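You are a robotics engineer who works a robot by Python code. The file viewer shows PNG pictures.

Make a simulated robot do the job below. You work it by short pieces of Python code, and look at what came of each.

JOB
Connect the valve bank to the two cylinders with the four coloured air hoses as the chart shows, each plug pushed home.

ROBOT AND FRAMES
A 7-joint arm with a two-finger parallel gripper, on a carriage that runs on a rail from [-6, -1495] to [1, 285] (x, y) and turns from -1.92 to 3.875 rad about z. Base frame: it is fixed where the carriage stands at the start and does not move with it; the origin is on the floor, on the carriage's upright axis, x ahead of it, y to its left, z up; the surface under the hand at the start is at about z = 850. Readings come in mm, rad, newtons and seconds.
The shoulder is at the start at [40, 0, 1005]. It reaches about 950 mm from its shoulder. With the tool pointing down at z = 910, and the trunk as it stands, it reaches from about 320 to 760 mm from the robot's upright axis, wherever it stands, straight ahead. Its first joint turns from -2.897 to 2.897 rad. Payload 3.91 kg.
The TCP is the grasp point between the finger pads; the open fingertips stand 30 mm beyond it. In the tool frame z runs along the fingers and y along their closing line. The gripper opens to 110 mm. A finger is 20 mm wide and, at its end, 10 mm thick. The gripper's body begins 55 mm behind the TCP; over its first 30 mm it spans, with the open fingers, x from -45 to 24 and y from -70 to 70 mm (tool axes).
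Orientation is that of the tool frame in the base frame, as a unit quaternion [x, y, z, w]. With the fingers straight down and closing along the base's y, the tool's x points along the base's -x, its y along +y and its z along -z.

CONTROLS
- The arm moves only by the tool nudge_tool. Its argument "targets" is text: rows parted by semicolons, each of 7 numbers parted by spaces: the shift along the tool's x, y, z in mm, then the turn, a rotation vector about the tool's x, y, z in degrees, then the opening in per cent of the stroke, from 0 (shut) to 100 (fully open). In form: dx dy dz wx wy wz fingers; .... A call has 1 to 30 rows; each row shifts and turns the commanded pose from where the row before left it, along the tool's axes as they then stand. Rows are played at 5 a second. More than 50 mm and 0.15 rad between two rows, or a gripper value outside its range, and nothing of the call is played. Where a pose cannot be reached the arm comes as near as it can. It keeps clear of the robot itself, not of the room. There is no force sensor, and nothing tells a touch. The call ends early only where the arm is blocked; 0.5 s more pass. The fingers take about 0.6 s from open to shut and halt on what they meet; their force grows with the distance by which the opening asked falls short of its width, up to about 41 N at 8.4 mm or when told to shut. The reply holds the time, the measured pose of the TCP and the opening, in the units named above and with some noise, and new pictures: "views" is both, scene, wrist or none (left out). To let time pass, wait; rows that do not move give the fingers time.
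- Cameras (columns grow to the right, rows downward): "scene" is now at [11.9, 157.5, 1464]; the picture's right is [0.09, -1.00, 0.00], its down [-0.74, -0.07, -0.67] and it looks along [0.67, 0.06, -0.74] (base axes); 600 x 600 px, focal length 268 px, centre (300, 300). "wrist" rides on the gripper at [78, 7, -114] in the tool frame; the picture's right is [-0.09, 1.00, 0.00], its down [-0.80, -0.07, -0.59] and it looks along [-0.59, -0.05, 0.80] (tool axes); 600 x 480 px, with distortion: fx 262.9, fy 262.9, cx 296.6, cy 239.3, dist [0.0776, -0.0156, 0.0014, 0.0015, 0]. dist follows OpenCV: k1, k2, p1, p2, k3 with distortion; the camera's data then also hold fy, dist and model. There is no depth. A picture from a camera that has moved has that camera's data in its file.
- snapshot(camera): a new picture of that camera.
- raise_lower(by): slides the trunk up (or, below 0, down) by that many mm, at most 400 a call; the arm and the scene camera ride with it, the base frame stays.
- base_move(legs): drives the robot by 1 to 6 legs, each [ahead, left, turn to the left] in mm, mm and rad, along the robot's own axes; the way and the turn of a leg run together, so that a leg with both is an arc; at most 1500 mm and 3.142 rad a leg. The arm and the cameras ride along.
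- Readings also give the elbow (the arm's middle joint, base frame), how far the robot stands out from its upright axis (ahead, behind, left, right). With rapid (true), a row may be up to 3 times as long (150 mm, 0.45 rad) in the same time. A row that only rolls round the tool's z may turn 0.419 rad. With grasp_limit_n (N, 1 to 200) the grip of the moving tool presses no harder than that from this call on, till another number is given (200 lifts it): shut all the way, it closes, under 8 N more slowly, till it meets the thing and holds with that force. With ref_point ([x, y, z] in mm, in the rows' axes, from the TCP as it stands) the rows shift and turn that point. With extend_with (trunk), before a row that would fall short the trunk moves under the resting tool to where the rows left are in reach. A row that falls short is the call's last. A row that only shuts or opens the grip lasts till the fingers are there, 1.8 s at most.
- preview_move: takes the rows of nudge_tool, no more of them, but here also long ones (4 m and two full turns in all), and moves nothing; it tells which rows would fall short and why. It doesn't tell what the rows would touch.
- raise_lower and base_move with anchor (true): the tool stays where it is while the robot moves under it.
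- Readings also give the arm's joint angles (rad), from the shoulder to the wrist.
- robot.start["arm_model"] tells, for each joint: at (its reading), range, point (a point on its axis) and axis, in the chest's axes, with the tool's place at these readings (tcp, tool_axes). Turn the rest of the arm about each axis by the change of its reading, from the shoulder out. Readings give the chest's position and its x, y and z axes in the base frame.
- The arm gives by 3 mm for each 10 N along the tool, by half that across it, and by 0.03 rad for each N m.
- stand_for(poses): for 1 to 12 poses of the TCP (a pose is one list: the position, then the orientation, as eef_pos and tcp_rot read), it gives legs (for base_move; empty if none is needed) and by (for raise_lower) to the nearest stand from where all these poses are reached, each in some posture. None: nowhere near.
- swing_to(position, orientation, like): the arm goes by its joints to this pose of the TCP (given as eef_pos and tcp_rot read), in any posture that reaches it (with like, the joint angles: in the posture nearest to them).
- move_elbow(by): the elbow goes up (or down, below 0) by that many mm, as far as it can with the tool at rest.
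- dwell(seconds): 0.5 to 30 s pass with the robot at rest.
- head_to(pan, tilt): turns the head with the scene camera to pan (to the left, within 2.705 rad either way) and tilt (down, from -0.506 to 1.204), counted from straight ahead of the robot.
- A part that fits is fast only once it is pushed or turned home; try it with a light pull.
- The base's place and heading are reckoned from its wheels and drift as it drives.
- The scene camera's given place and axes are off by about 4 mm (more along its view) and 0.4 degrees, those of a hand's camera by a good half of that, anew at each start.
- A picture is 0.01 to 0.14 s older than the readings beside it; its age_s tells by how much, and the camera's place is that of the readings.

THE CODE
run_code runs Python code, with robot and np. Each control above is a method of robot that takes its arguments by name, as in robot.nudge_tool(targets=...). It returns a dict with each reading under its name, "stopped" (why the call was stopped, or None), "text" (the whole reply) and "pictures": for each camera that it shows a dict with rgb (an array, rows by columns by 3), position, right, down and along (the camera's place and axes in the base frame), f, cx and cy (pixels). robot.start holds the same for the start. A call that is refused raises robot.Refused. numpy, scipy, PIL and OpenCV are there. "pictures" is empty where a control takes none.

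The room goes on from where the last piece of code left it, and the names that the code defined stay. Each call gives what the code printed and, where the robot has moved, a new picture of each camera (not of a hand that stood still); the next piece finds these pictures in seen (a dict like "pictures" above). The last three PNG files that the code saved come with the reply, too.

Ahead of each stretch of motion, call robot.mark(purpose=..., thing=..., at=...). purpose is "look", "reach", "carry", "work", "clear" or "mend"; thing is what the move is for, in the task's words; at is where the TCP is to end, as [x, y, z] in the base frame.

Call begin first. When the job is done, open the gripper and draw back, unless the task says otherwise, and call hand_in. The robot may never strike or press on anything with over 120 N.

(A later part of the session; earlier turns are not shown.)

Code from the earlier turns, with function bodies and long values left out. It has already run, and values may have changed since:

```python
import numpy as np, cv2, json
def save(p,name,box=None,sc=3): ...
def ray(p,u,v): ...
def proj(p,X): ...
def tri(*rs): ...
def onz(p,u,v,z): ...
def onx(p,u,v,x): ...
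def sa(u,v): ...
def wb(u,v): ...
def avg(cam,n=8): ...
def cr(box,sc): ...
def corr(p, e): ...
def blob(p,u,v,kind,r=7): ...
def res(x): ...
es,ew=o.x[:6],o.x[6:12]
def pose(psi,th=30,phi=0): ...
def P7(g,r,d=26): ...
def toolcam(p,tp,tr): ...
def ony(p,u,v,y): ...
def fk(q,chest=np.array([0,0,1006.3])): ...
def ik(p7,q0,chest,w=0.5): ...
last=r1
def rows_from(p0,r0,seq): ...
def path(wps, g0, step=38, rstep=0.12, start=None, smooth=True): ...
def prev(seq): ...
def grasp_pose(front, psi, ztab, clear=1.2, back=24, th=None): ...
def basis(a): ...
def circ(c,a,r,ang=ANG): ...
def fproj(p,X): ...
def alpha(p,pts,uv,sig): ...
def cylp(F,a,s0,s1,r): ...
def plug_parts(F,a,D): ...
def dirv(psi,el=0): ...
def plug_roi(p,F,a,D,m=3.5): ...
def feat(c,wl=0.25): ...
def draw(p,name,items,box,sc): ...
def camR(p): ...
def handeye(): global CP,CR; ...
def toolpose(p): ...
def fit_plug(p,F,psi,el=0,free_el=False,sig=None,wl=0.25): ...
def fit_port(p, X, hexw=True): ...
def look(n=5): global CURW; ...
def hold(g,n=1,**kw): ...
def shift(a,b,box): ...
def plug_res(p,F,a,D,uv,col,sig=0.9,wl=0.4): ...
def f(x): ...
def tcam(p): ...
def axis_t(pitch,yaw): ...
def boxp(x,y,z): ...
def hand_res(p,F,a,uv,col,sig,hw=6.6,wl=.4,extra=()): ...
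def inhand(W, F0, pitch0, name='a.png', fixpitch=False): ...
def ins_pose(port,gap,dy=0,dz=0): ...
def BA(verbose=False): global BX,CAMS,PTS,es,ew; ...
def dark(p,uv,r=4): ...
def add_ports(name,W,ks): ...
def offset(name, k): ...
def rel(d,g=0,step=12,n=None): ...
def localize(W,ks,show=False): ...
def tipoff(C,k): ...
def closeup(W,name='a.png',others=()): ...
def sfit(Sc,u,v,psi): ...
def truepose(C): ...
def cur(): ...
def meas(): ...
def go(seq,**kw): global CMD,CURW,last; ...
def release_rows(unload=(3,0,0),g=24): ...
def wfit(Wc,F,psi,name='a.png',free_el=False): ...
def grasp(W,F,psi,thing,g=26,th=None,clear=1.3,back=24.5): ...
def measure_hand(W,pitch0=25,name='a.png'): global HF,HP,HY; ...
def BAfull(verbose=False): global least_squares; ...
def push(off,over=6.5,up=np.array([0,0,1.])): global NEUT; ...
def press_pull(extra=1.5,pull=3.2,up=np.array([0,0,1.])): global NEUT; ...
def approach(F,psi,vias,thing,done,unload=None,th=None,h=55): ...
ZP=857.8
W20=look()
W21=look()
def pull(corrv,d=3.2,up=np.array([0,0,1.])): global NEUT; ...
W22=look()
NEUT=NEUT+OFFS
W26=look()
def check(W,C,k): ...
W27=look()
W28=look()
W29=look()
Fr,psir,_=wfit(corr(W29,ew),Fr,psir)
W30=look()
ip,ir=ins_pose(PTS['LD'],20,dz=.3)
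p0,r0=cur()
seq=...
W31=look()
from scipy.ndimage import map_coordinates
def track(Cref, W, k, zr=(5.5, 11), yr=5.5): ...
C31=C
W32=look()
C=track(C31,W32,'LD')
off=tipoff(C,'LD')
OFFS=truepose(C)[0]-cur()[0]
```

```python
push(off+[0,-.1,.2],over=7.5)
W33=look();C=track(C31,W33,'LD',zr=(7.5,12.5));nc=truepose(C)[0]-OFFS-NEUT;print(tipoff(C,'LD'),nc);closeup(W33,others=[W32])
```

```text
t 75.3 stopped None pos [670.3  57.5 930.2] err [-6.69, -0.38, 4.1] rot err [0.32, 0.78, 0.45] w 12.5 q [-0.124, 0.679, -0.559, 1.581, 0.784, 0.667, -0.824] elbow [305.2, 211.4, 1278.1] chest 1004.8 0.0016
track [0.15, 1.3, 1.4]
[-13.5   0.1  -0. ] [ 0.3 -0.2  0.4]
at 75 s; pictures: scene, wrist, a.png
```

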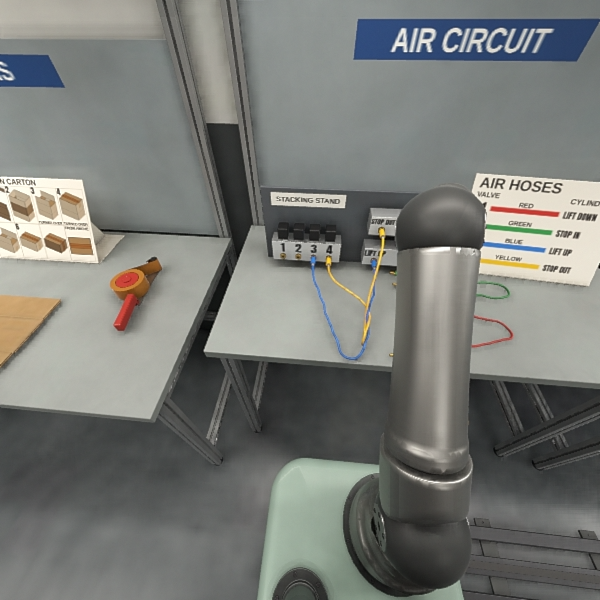

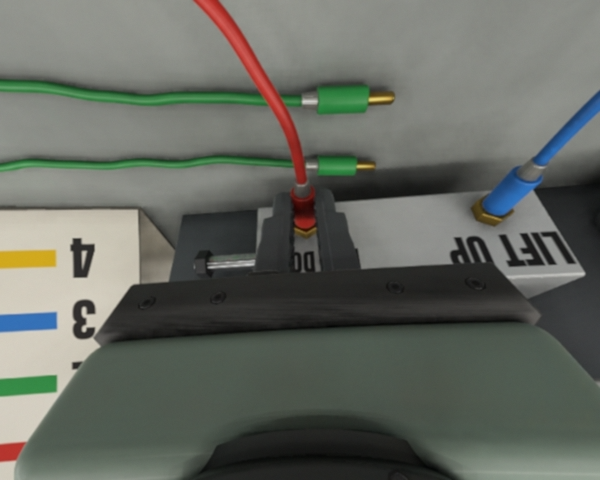

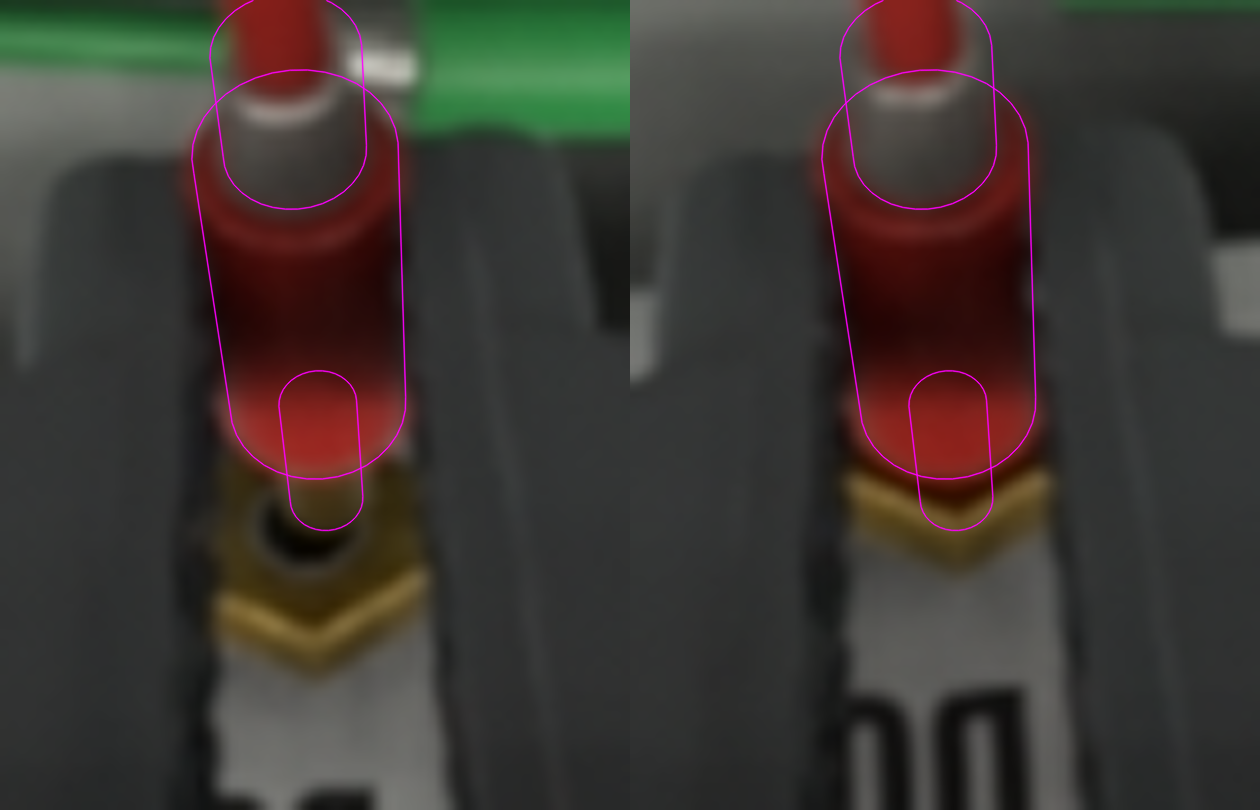

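```python
robot.mark(purpose="work",thing="press and light pull on red plug in LIFT DOWN",at=meas()[0].tolist())
NEUT=NEUT+[.7,-.1,.5];p,r=cur()
go([(p+[1.8,0,-.2],r,0),(p+[1.8,0,-.2],r,0),(NEUT+[1,0,0],r,0),(NEUT+[-3.4,0,.7],r,0)])
W34=look();C=track(C31,W34,'LD',zr=(7.5,12.5));print(tipoff(C,'LD'));closeup(W34,others=[W33])
S6=avg('scene',4);save(S6,'b.png',(370,260,530,380),8)
```

```text
t 76.3 stopped None pos [669.4  57.2 929.1] err [2.64, -0.58, 0.12] rot err [-0.0, -0.19, 0.15] w 12.5 q [-0.122, 0.663, -0.548, 1.607, 0.796, 0.632, -0.84] elbow [300.1, 211.2, 1285.4] chest 1004.5 -0.0001
track [0.14, -0.1, -0.7]
[-12.7   0.1  -1. ]
at 76 s; pictures: scene, wrist, a.png, b.png
```

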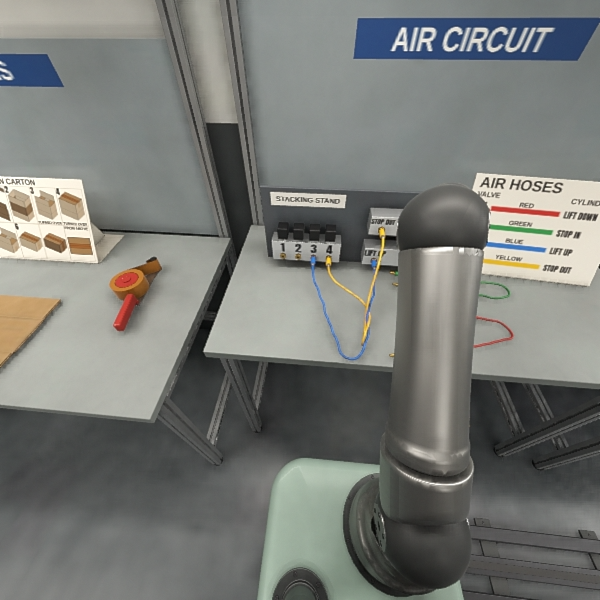

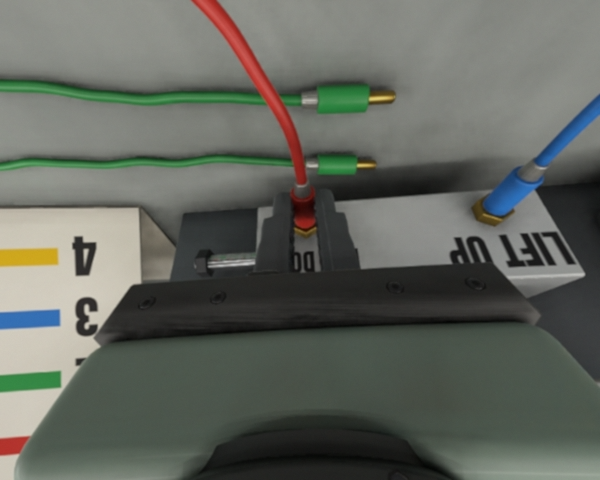

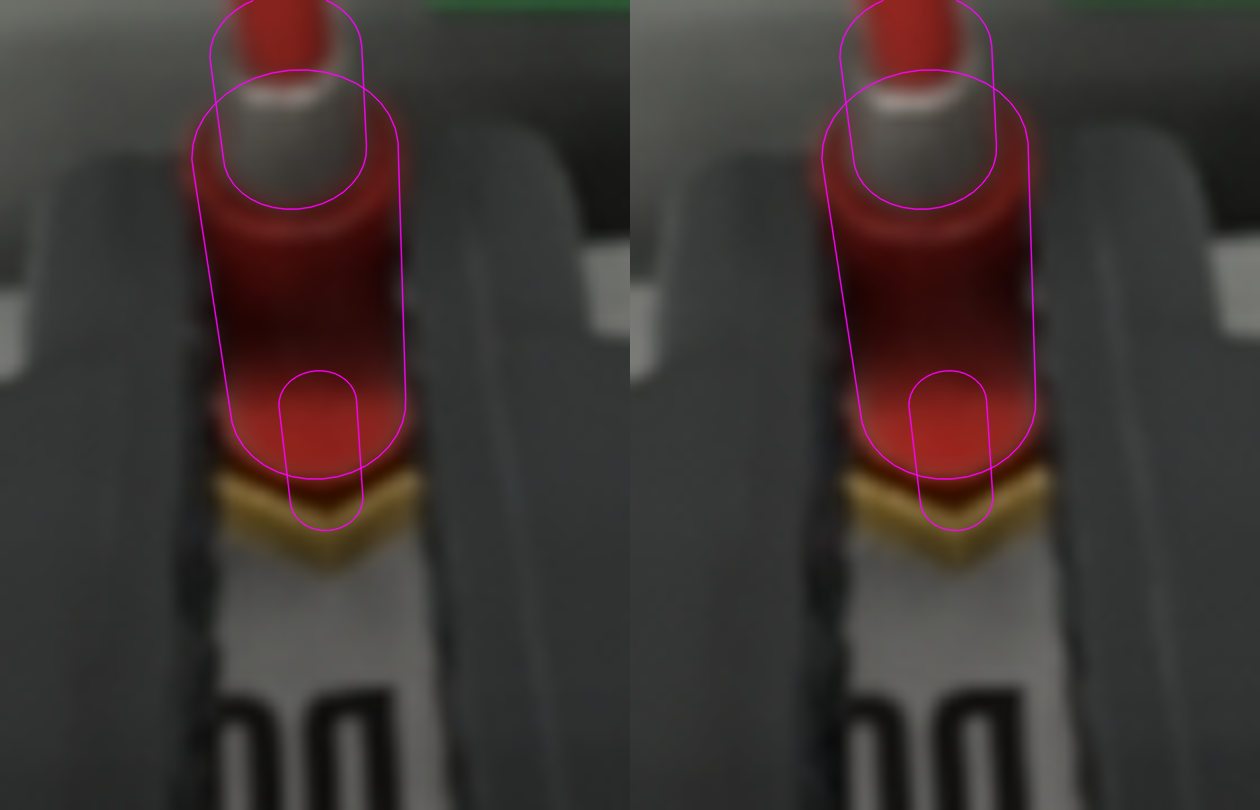

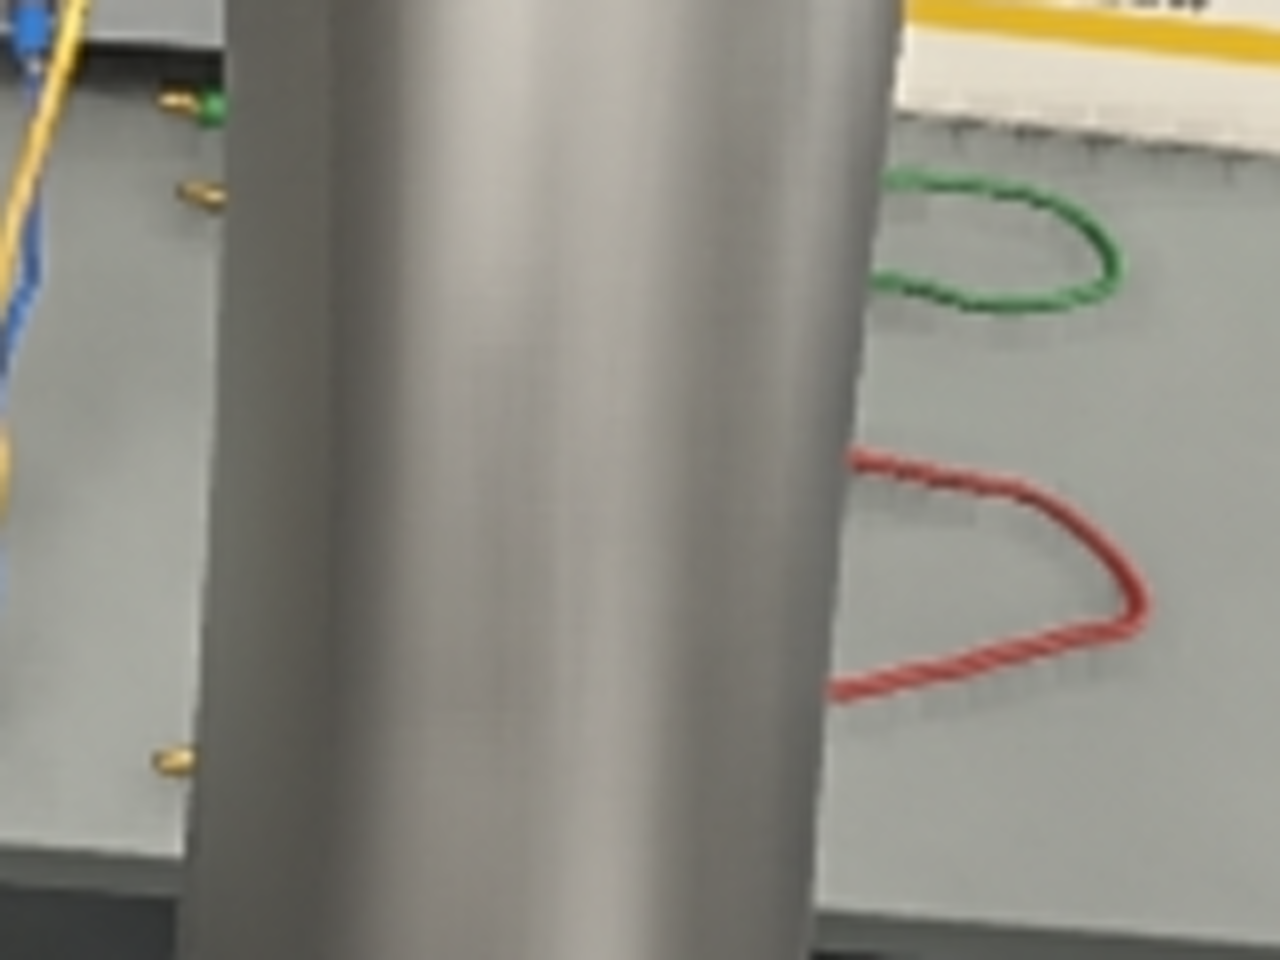

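```python
rec={'LD free':([-0.127,0.592,-0.55,1.726,0.815,0.592,-0.906],1005.0,W31),'LD near':([-0.131,0.625,-0.55,1.676,0.808,0.609,-0.874],1005.0,W32),'LD push':([-0.124,0.679,-0.559,1.581,0.784,0.667,-0.824],1004.8,W33),'LD pull':([-0.122,0.663,-0.548,1.607,0.796,0.632,-0.84],1004.5,W34),
'p3 near':([-0.595,0.616,-0.393,1.632,0.199,0.501,0.155],1004.7,W26),'p3 push':([-0.588,0.667,-0.415,1.548,0.243,0.555,0.126],1004.4,W27),'p3 pull':([-0.592,0.654,-0.414,1.573,0.243,0.525,0.12],1004.7,W28),
'SO near':([-0.005,0.391,-0.07,1.599,0.077,0.71,-0.103],1005.3,W20),'SO push':([-0.016,0.45,-0.075,1.506,0.066,0.757,-0.08],1005.0,W21),'SO pull':([-0.016,0.435,-0.075,1.531,0.066,0.73,-0.08],1004.3,W22)}
for k,(q,cz,W) in rec.items():
    p,r,_=fk(np.array(q),np.array([0,197.5,cz]));tp,tr=toolpose(W);print(k,p,tp,p-tp,np.round(np.degrees((r*tr.inv()).as_rotvec()),2).tolist())
print(last['text'])
print('LU hex shift push->pull',shift(W33,W34,(465,190,520,232)),'gB',shift(W33,W34,(300,80,400,120)))
```

```text
LD free [635.9  52.5 930.6] [636.2  53.6 929.4] [-0.2 -1.2  1.2] [0.03, -0.08, -0.08]
LD near [650.4  56.3 928.9] [652.1  58.6 929.6] [-1.7 -2.3 -0.7] [0.04, 0.02, -0.19]
LD push [670.5  54.1 928.9] [670.4  57.7 930.8] [ 0.  -3.6 -1.9] [-0.05, 0.13, -0.18]
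LD pull [668.4  54.3 929.6] [669.2  56.7 928.9] [-0.8 -2.4  0.6] [-0.01, -0.1, -0.17]
p3 near [653.8 369.6 930. ] [653.5 371.5 929.5] [ 0.3 -1.9  0.6] [0.05, -0.12, -0.14]
p3 push [672.3 369.7 928.8] [670.7 372.3 931.1] [ 1.6 -2.6 -2.3] [-0.04, 0.17, -0.21]
p3 pull [669.8 369.4 930. ] [670.8 372.1 929.8] [-1.1 -2.7  0.1] [0.03, -0.08, -0.16]
SO near [ 651.3  172.3 1045.6] [ 652.   176.3 1044.9] [-0.7 -4.   0.7] [-0.03, 0.03, -0.3]
SO push [ 672.1  175.4 1044.8] [ 669.6  176.8 1046.5] [ 2.5 -1.4 -1.7] [-0.03, 0.07, -0.06]
SO pull [ 669.3  175.  1045. ] [ 669.8  176.7 1044.4] [-0.5 -1.8  0.6] [-0.01, -0.04, -0.18]
t: 76.3
eef_pos: [669.7, 57.7, 929.3]
tcp_rot: [-0.004, 0.975, 0.001, 0.223]
gripper_width: 12.5
joint angles: [-0.122, 0.663, -0.548, 1.607, 0.796, 0.632, -0.84]
elbow: [300.1, 211.2, 1285.4]
joints allow a turn about the tool's z of: [4.014, -3.491]
trunk travel left (down, up): [-450.0, 140.0]
robot x, y, heading: [2.3, 195.8, 0.004]
stands out: [691.0, 209.0, 298.0, 1904.0]
chest position: [2.1, 197.9, 1004.5]
chest axes: [[1.0, 0.0031, -0.0001], [-0.0031, 1.0, 0.0], [0.0001, 0.0, 1.0]]
head pan, tilt: [0.094, 0.836]
LU hex shift push->pull [0.4000000059604645, 0.03999999910593033] gB [0.15000000596046448, -0.7300000190734863]
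at 76 s; pictures: none, as the robot has not moved
```

```python
go(rel([-1.8,0,.4],step=3))
W35=look();print(shift(W34,W35,(465,190,520,232)),shift(W34,W35,(298,226,313,242)));closeup(W35,others=[W34])
S6c=corr(S6,es);s6=cr((370,260),8);print(onz(S6c,*s6(153,762),857),onz(S6c,*s6(830,692),853),onz(S6c,*s6(1140,615),853))
S7=avg('scene',3);print(onz(corr(S7,es),*s6(153,762),857))
```

```text
t 76.7 stopped None pos [668.9  57.  930.2] err [3.88, -0.75, 0.77] rot err [-0.05, -0.43, 0.02] w 12.5 q [-0.122, 0.66, -0.546, 1.613, 0.799, 0.625, -0.843] elbow [298.8, 210.0, 1285.2] chest 1004.5 -0.0006
[-0.10999999940395355, -0.10999999940395355] [-0.03999999910593033, -0.03999999910593033]
[383.2 158.6 857. ] [430.8 -69.5 853. ] [ 470.9 -184.8  853. ]
[383.4 158.7 857. ]
at 77 s; pictures: scene, wrist, a.png
```

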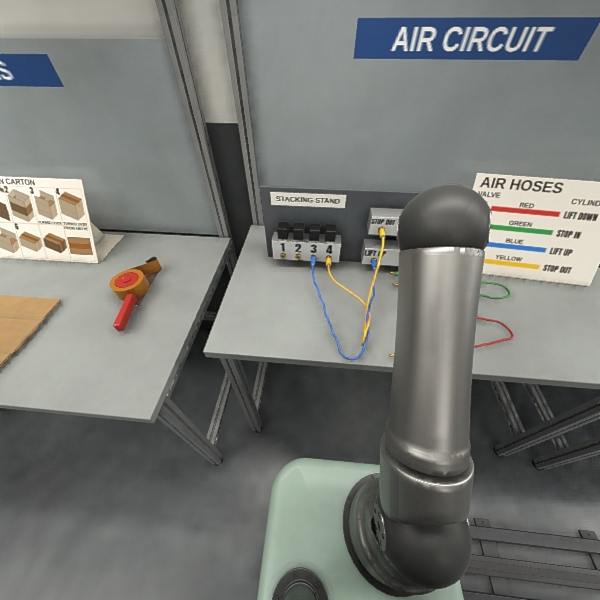

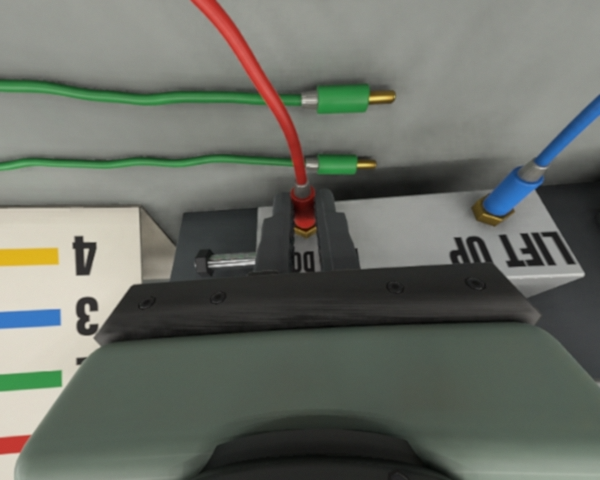

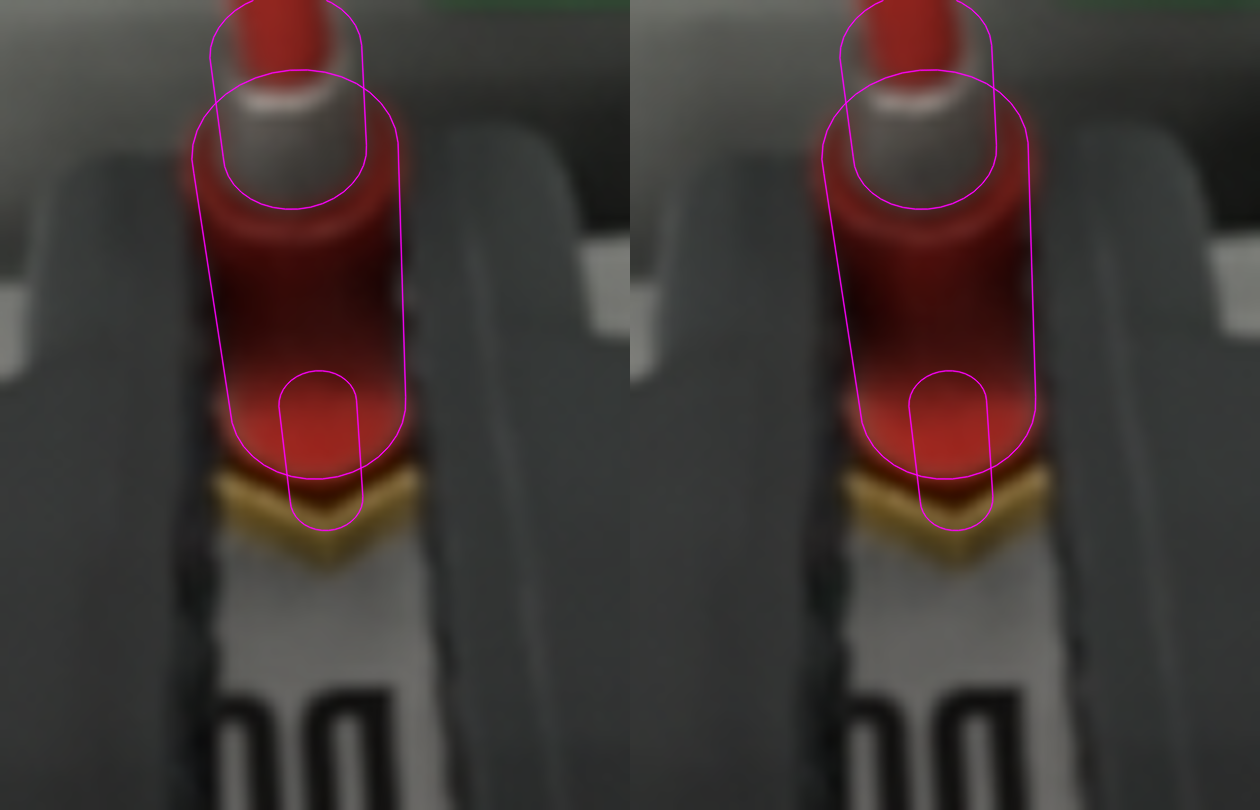

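```python
NEUT=NEUT+[-1.2,0,0]
Fr,psir=np.array([387.,145,ZP]),106
approach(Fr,psir,[(np.array([560,70,995.]),pose(30,25),28),(np.array([435,98,975.]),pose(88,25),28)],"red hose second plug","red hose plug in LIFT DOWN",h=60)
W36=look();Fr,psir,_=wfit(corr(W36,ew),Fr,psir)
```

```text
18 every row is in reach
t 77.4 stopped None pos [669.9  56.9 928.8] err [0.94, -0.92, 0.5] rot err [0.3, 0.06, 0.14] w 26.6 q [-0.119, 0.667, -0.545, 1.604, 0.796, 0.637, -0.838] elbow [300.7, 210.0, 1283.1] chest 1004.5 0.0001
t 81.5 stopped None pos [398.  104.5 943.4] err [-0.03, -1.92, 0.46] rot err [0.11, 0.12, 0.2] w 30.6 q [0.164, 0.297, -0.312, 2.082, 0.447, 1.138, -2.592] elbow [180.3, 164.3, 1359.5] chest 1004.5 -0.0001
plug [387.1 141.1 857.8] 103.5 -0.0
at 81 s; pictures: scene, wrist, a.png
```

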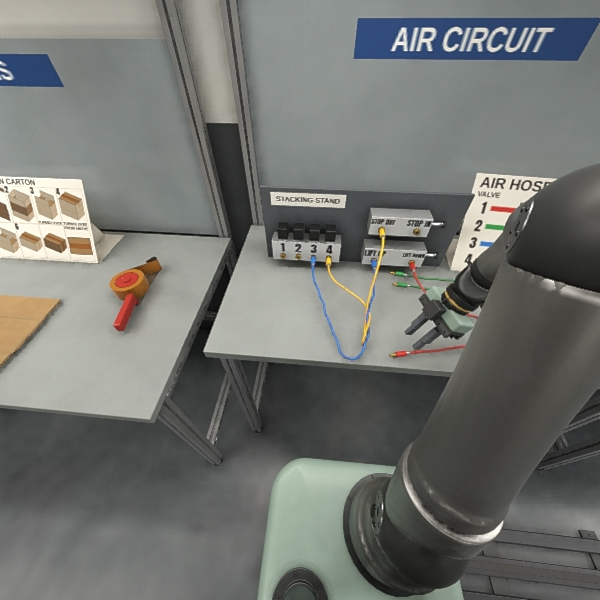

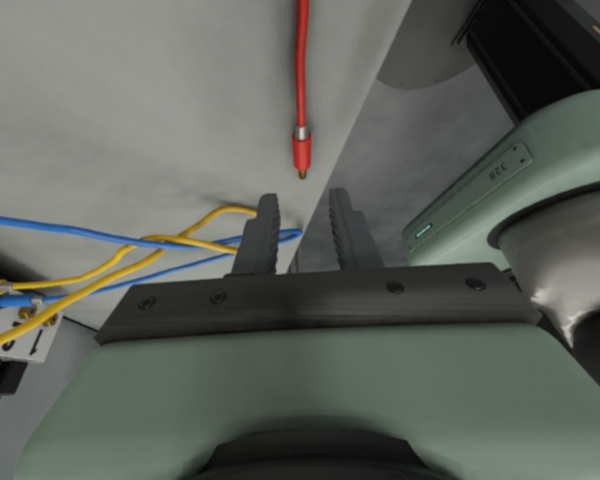

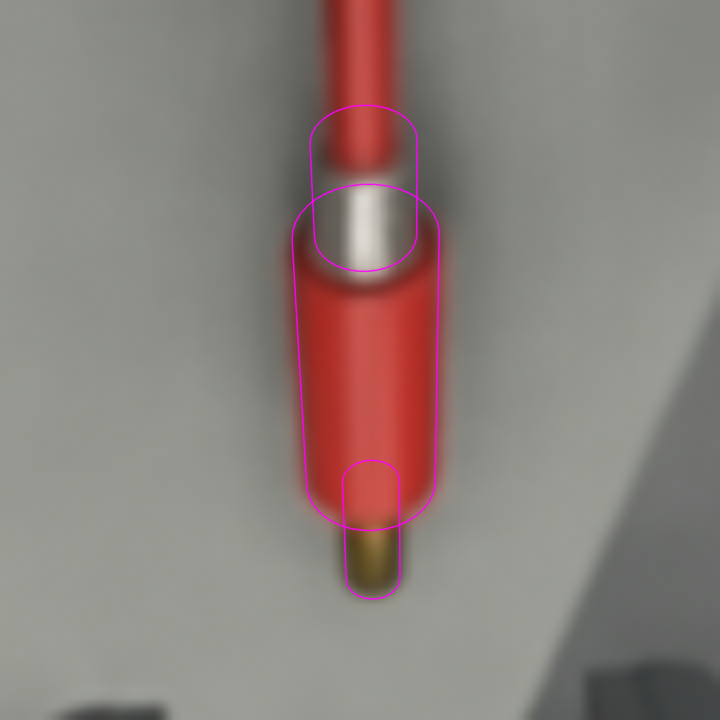

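```python
grasp(W36,Fr,psir,"red hose second plug",clear=1.2)
W37=look();measure_hand(W37)
# shape of the yellow/blue hoses from scene + earlier hand view
S8=avg('scene',4);save(S8,'b.png',(290,220,440,380),7);save(W36,'c.png',(0,170,330,350),4)
```

```text
t 83.4 stopped None pos [394.7 114.3 883.6] err [0.95, -1.36, 0.96] rot err [0.18, 0.14, 0.13] w 12.4 q [0.155, 0.393, -0.314, 2.159, 0.548, 0.988, -2.665] elbow [217.9, 160.9, 1341.6] chest 1004.1 0.0
in hand F [-12.85, -0.03, 34.77] tip [-25.56, -0.12, 41.11] pitch 26.5 yaw -0.4 slide -1.79
at 83 s; pictures: scene, wrist, a.png, b.png, c.png
```

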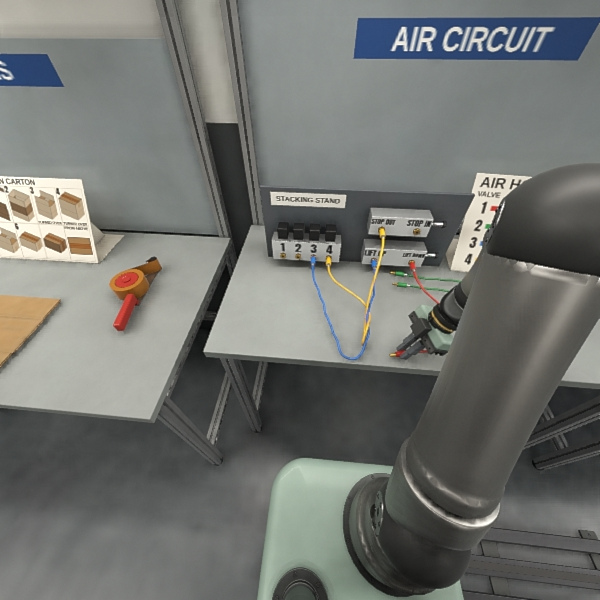

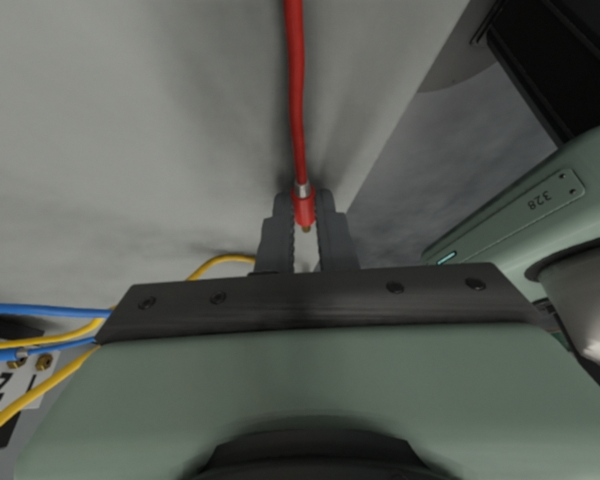

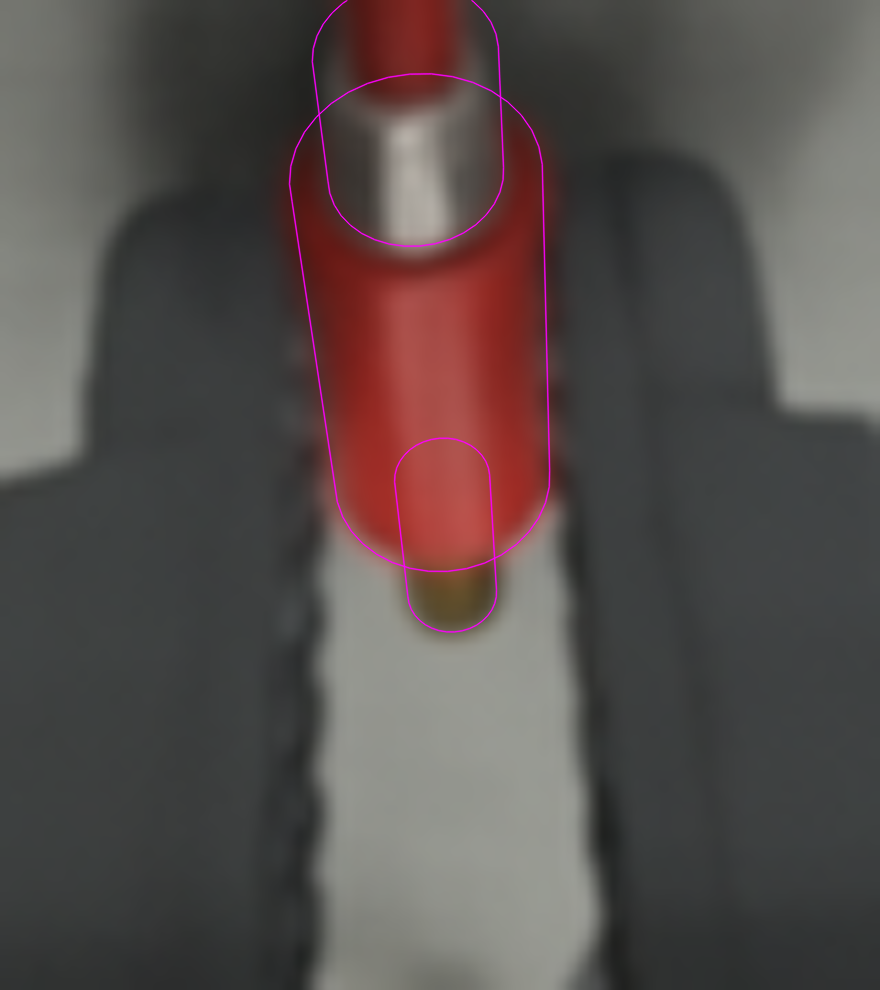

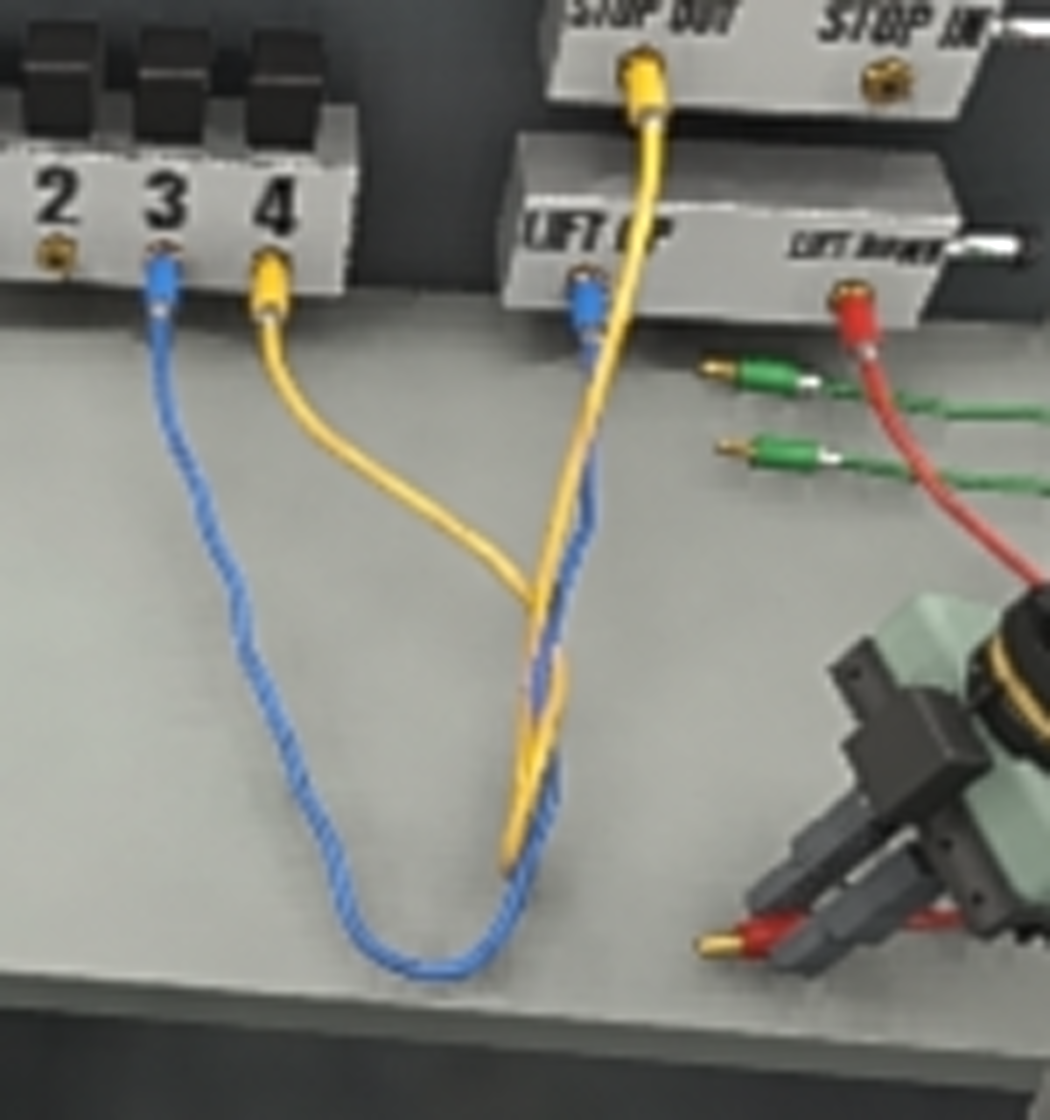

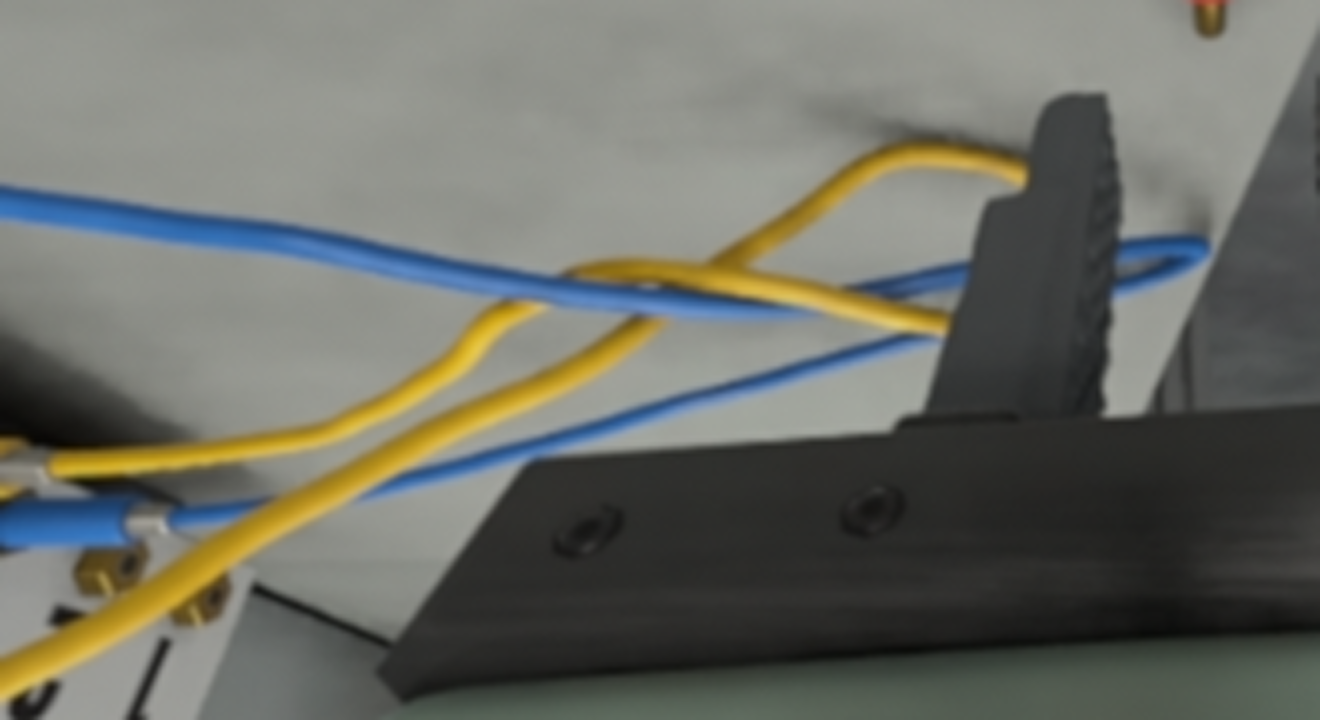

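```python
HP=25.9
ip,ir=ins_pose(PTS['p1'],20,dz=.3)
p0,r0=cur()
seq=path([(p0+[4,3,45],pose(102,25),0),(np.array([415,190,995.]),pose(88,25),0),(np.array([465,325,995.]),pose(60,25),0),(np.array([550,440,958.]),pose(22,25),0),(np.array([608,470,934.]),pose(3,25.7),0),(ip,ir,0)],0,step=28,rstep=.115);prev(seq)
robot.mark(purpose="carry",thing="red hose plug to valve port 1",at=ip.tolist())
go(seq)
W38=look();C=localize(W38,['p1','p2']);off=tipoff(C,'p1');print(off,truepose(C)[0]-cur()[0]);C38=C
closeup(W38,others=[W37])
```

```text
23 every row is in reach
t 88.5 stopped None pos [638.5 472.2 932. ] err [-0.78, -0.83, 2.02] rot err [0.02, 0.1, 0.61] w 12.4 q [-0.846, 0.702, -0.534, 1.527, 0.244, 0.581, 0.3] elbow [233.0, 390.8, 1274.0] chest 1004.7 0.0
loc corr [-0.02, 0.56, 0.28, 0.01, -0.01, 0.02] res px [0.0, -0.0, -0.0, 0.0]
[20.8 -0.2 -2.2] [-0.7 -0.1  2. ]
at 89 s; pictures: scene, wrist, a.png
```

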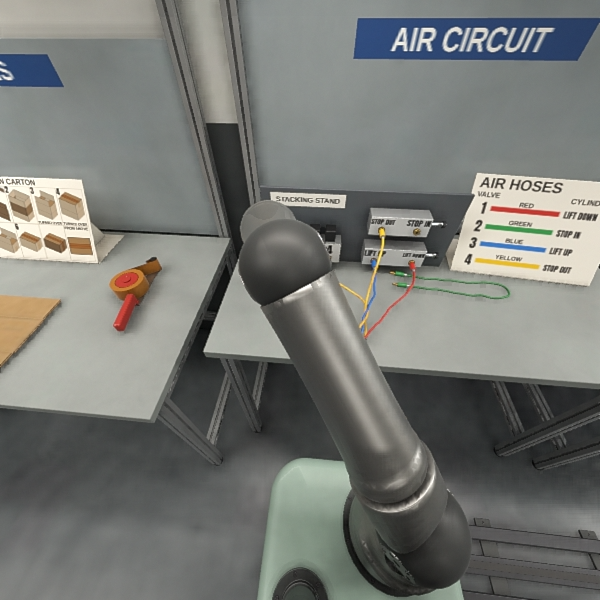

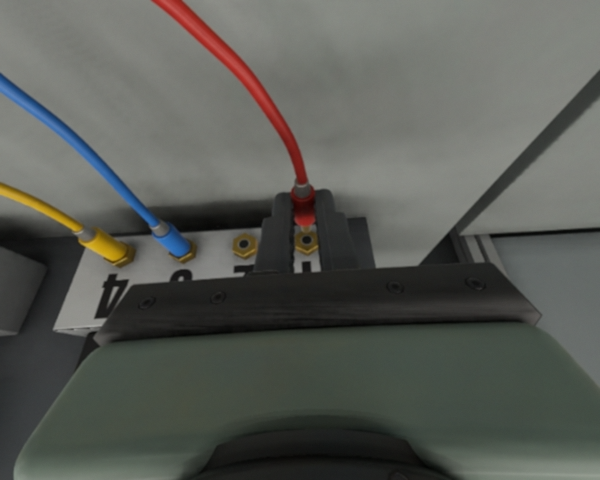

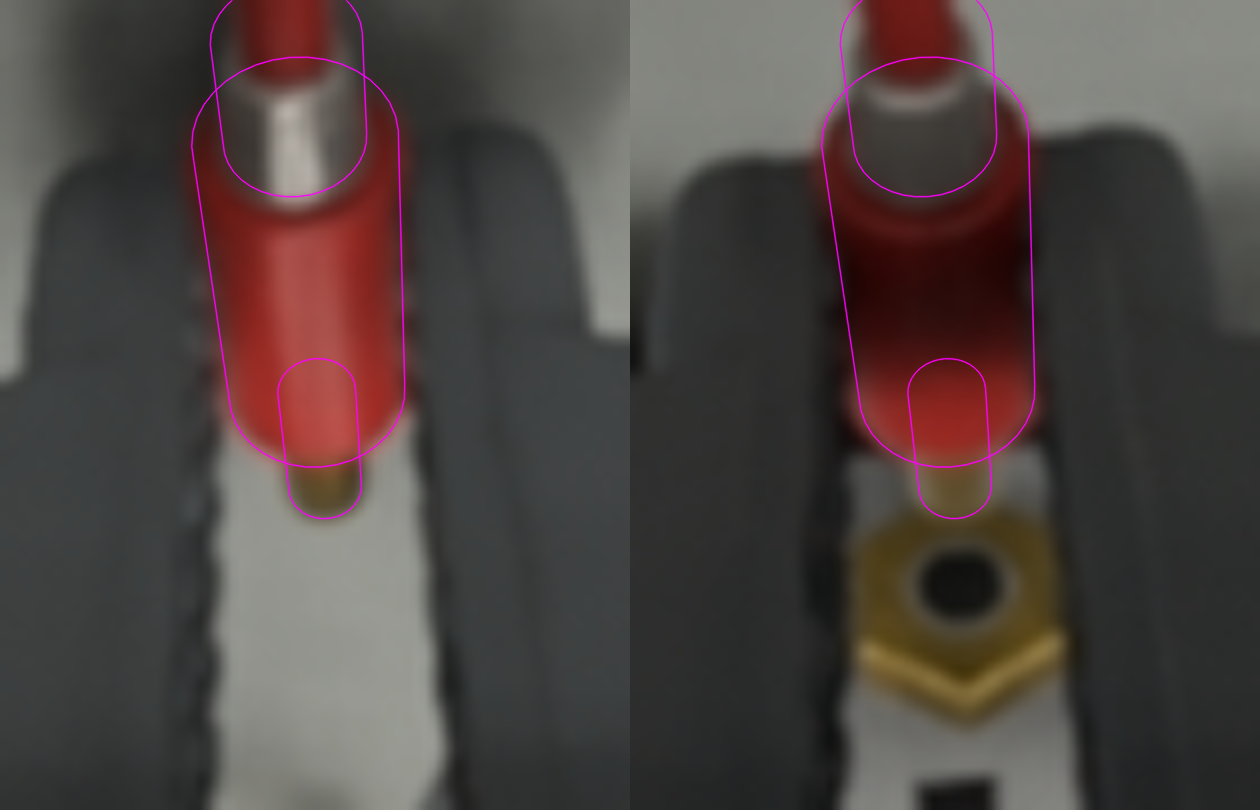

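```python
robot.mark(purpose="work",thing="red hose plug into valve port 1",at=(cur()[0]+off+[14,0,0]).tolist())
go(rel(off+[-5,0,.3],step=7))
W39=look();C=localize(W39,['p2']);off=tipoff(C,'p1');OFFS=truepose(C)[0]-cur()[0];print(off,OFFS,tipoff(track(C38,W39,'p1'),'p1'));check(W39,C,'p1')
```

```text
t 89.7 stopped None pos [654.4 472.  928.5] err [-0.62, -0.94, 0.43] rot err [-0.02, 0.04, 0.19] w 12.4 q [-0.817, 0.738, -0.525, 1.466, 0.253, 0.606, 0.3] elbow [246.6, 390.9, 1264.0] chest 1004.7 0.0
loc corr [0.39, 1.21, 0.15, 0.01, -0.01, 0.03] res px [0.0, 0.0]
track [0.02, -1.6, -0.6]
[4.1 0.6 1.5] [ 0.1 -0.6  0.1] [4.5 0.3 1.1]
at 90 s; pictures: scene, wrist, a.png
```

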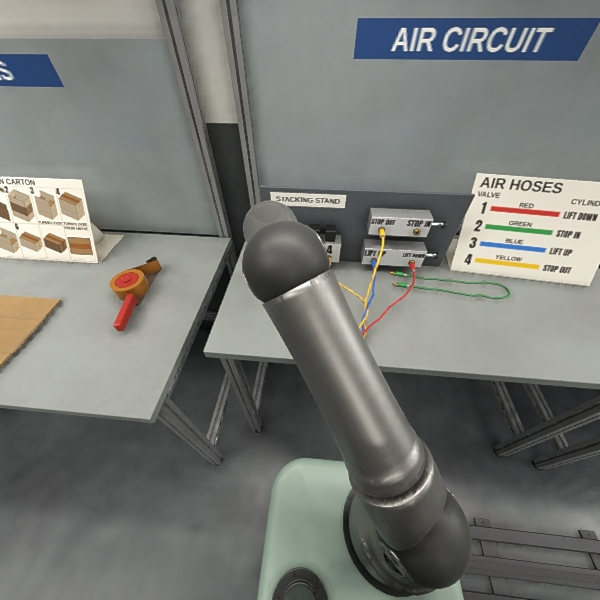

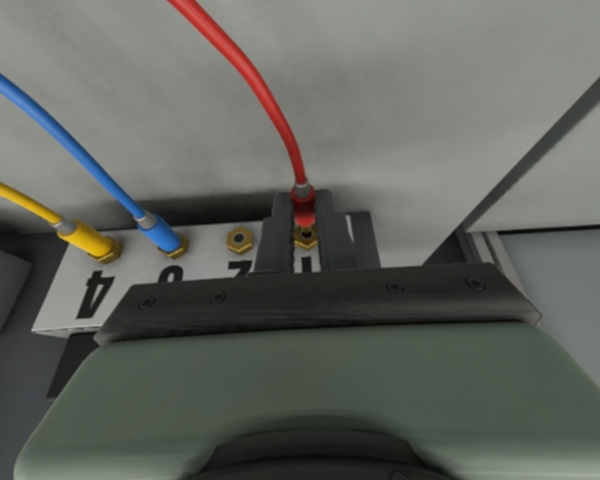

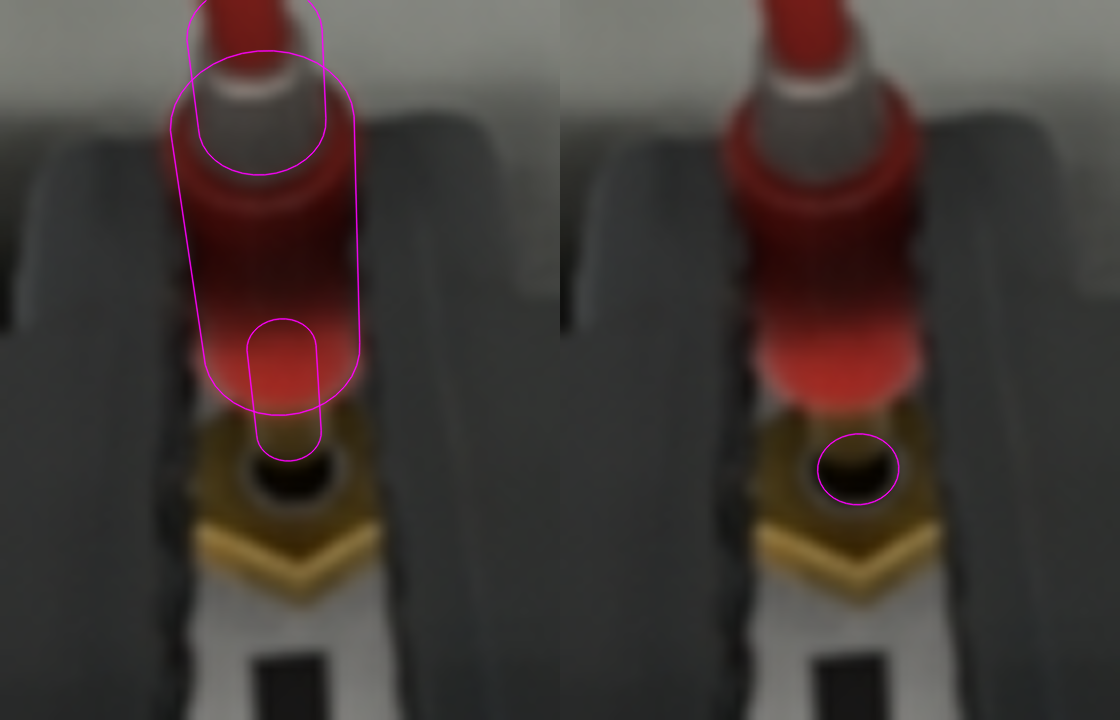

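```python
push(np.array([4.3,.35,1.4]),over=8)
W40=look();C=localize(W40,['p2']);nc=truepose(C)[0]-OFFS-NEUT;print(tipoff(C,'p1'),nc);closeup(W40,others=[W39])
```

```text
t 94.7 stopped None pos [672.2 472.6 931.4] err [-8.78, -0.66, 3.67] rot err [-0.22, 1.08, -0.25] w 12.4 q [-0.773, 0.785, -0.511, 1.363, 0.258, 0.677, 0.295] elbow [262.2, 390.1, 1252.4] chest 1004.2 0.002
loc corr [0.37, 1.25, 0.01, 0.02, -0.01, 0.03] res px [0.0, 0.0]
[-12.7   0.2  -1. ] [-0.6  0.5  1.8]
at 95 s; pictures: scene, wrist, a.png
```

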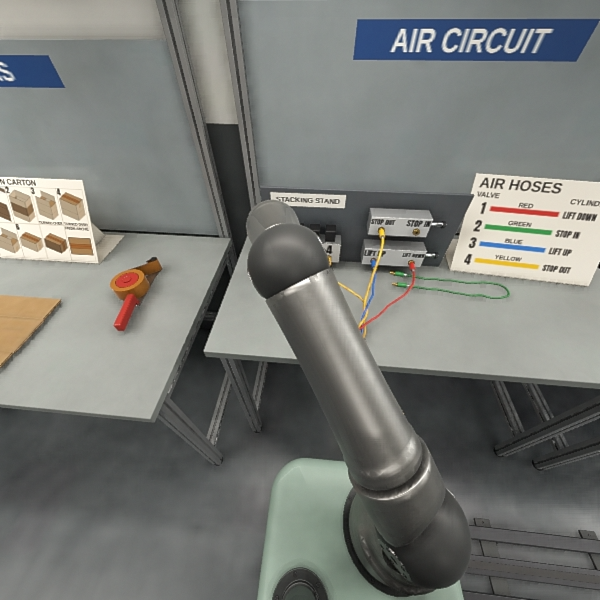

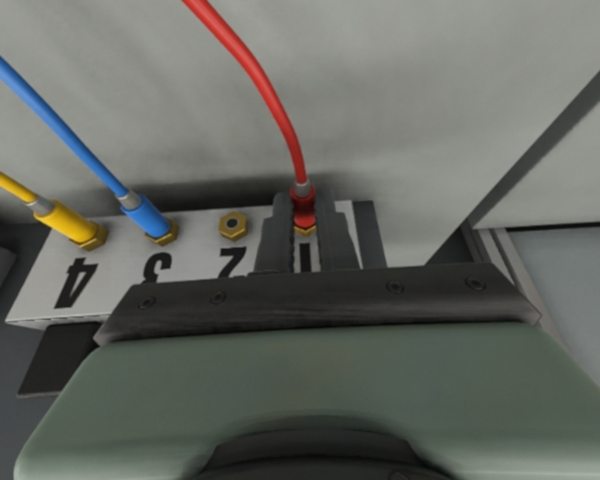

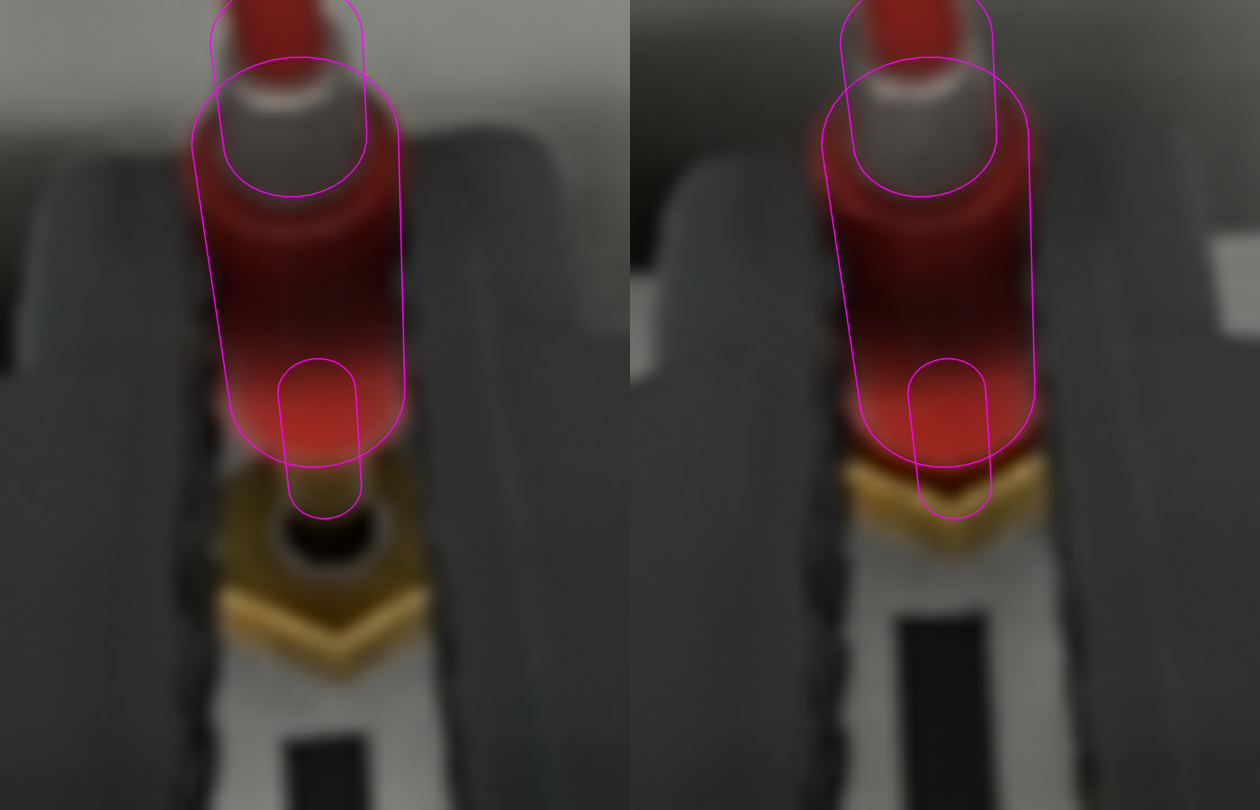

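```python
robot.mark(purpose="work",thing="light pull on red plug in port 1",at=meas()[0].tolist())
pull([-.5,.3,1.2],d=4)
W41=look();C=localize(W41,['p2']);print(tipoff(C,'p1'),shift(W40,W41,(298,226,313,242)));closeup(W41,others=[W40])
S9=avg('scene',5);save(S9,'b.png',(350,225,530,350),8)
```

```text
t 95.3 stopped None pos [670.9 472.2 931.3] err [2.4, -1.38, -0.31] rot err [0.13, -0.34, -0.08] w 12.4 q [-0.787, 0.768, -0.517, 1.401, 0.253, 0.632, 0.298] elbow [255.8, 388.1, 1254.3] chest 1004.6 -0.0005
loc corr [0.14, 1.07, -0.26, 0.02, 0.0, 0.03] res px [0.0, -0.0]
[-11.7  -0.1  -2.2] [0.2199999988079071, -0.36000001430511475]
at 95 s; pictures: scene, wrist, a.png, b.png
```

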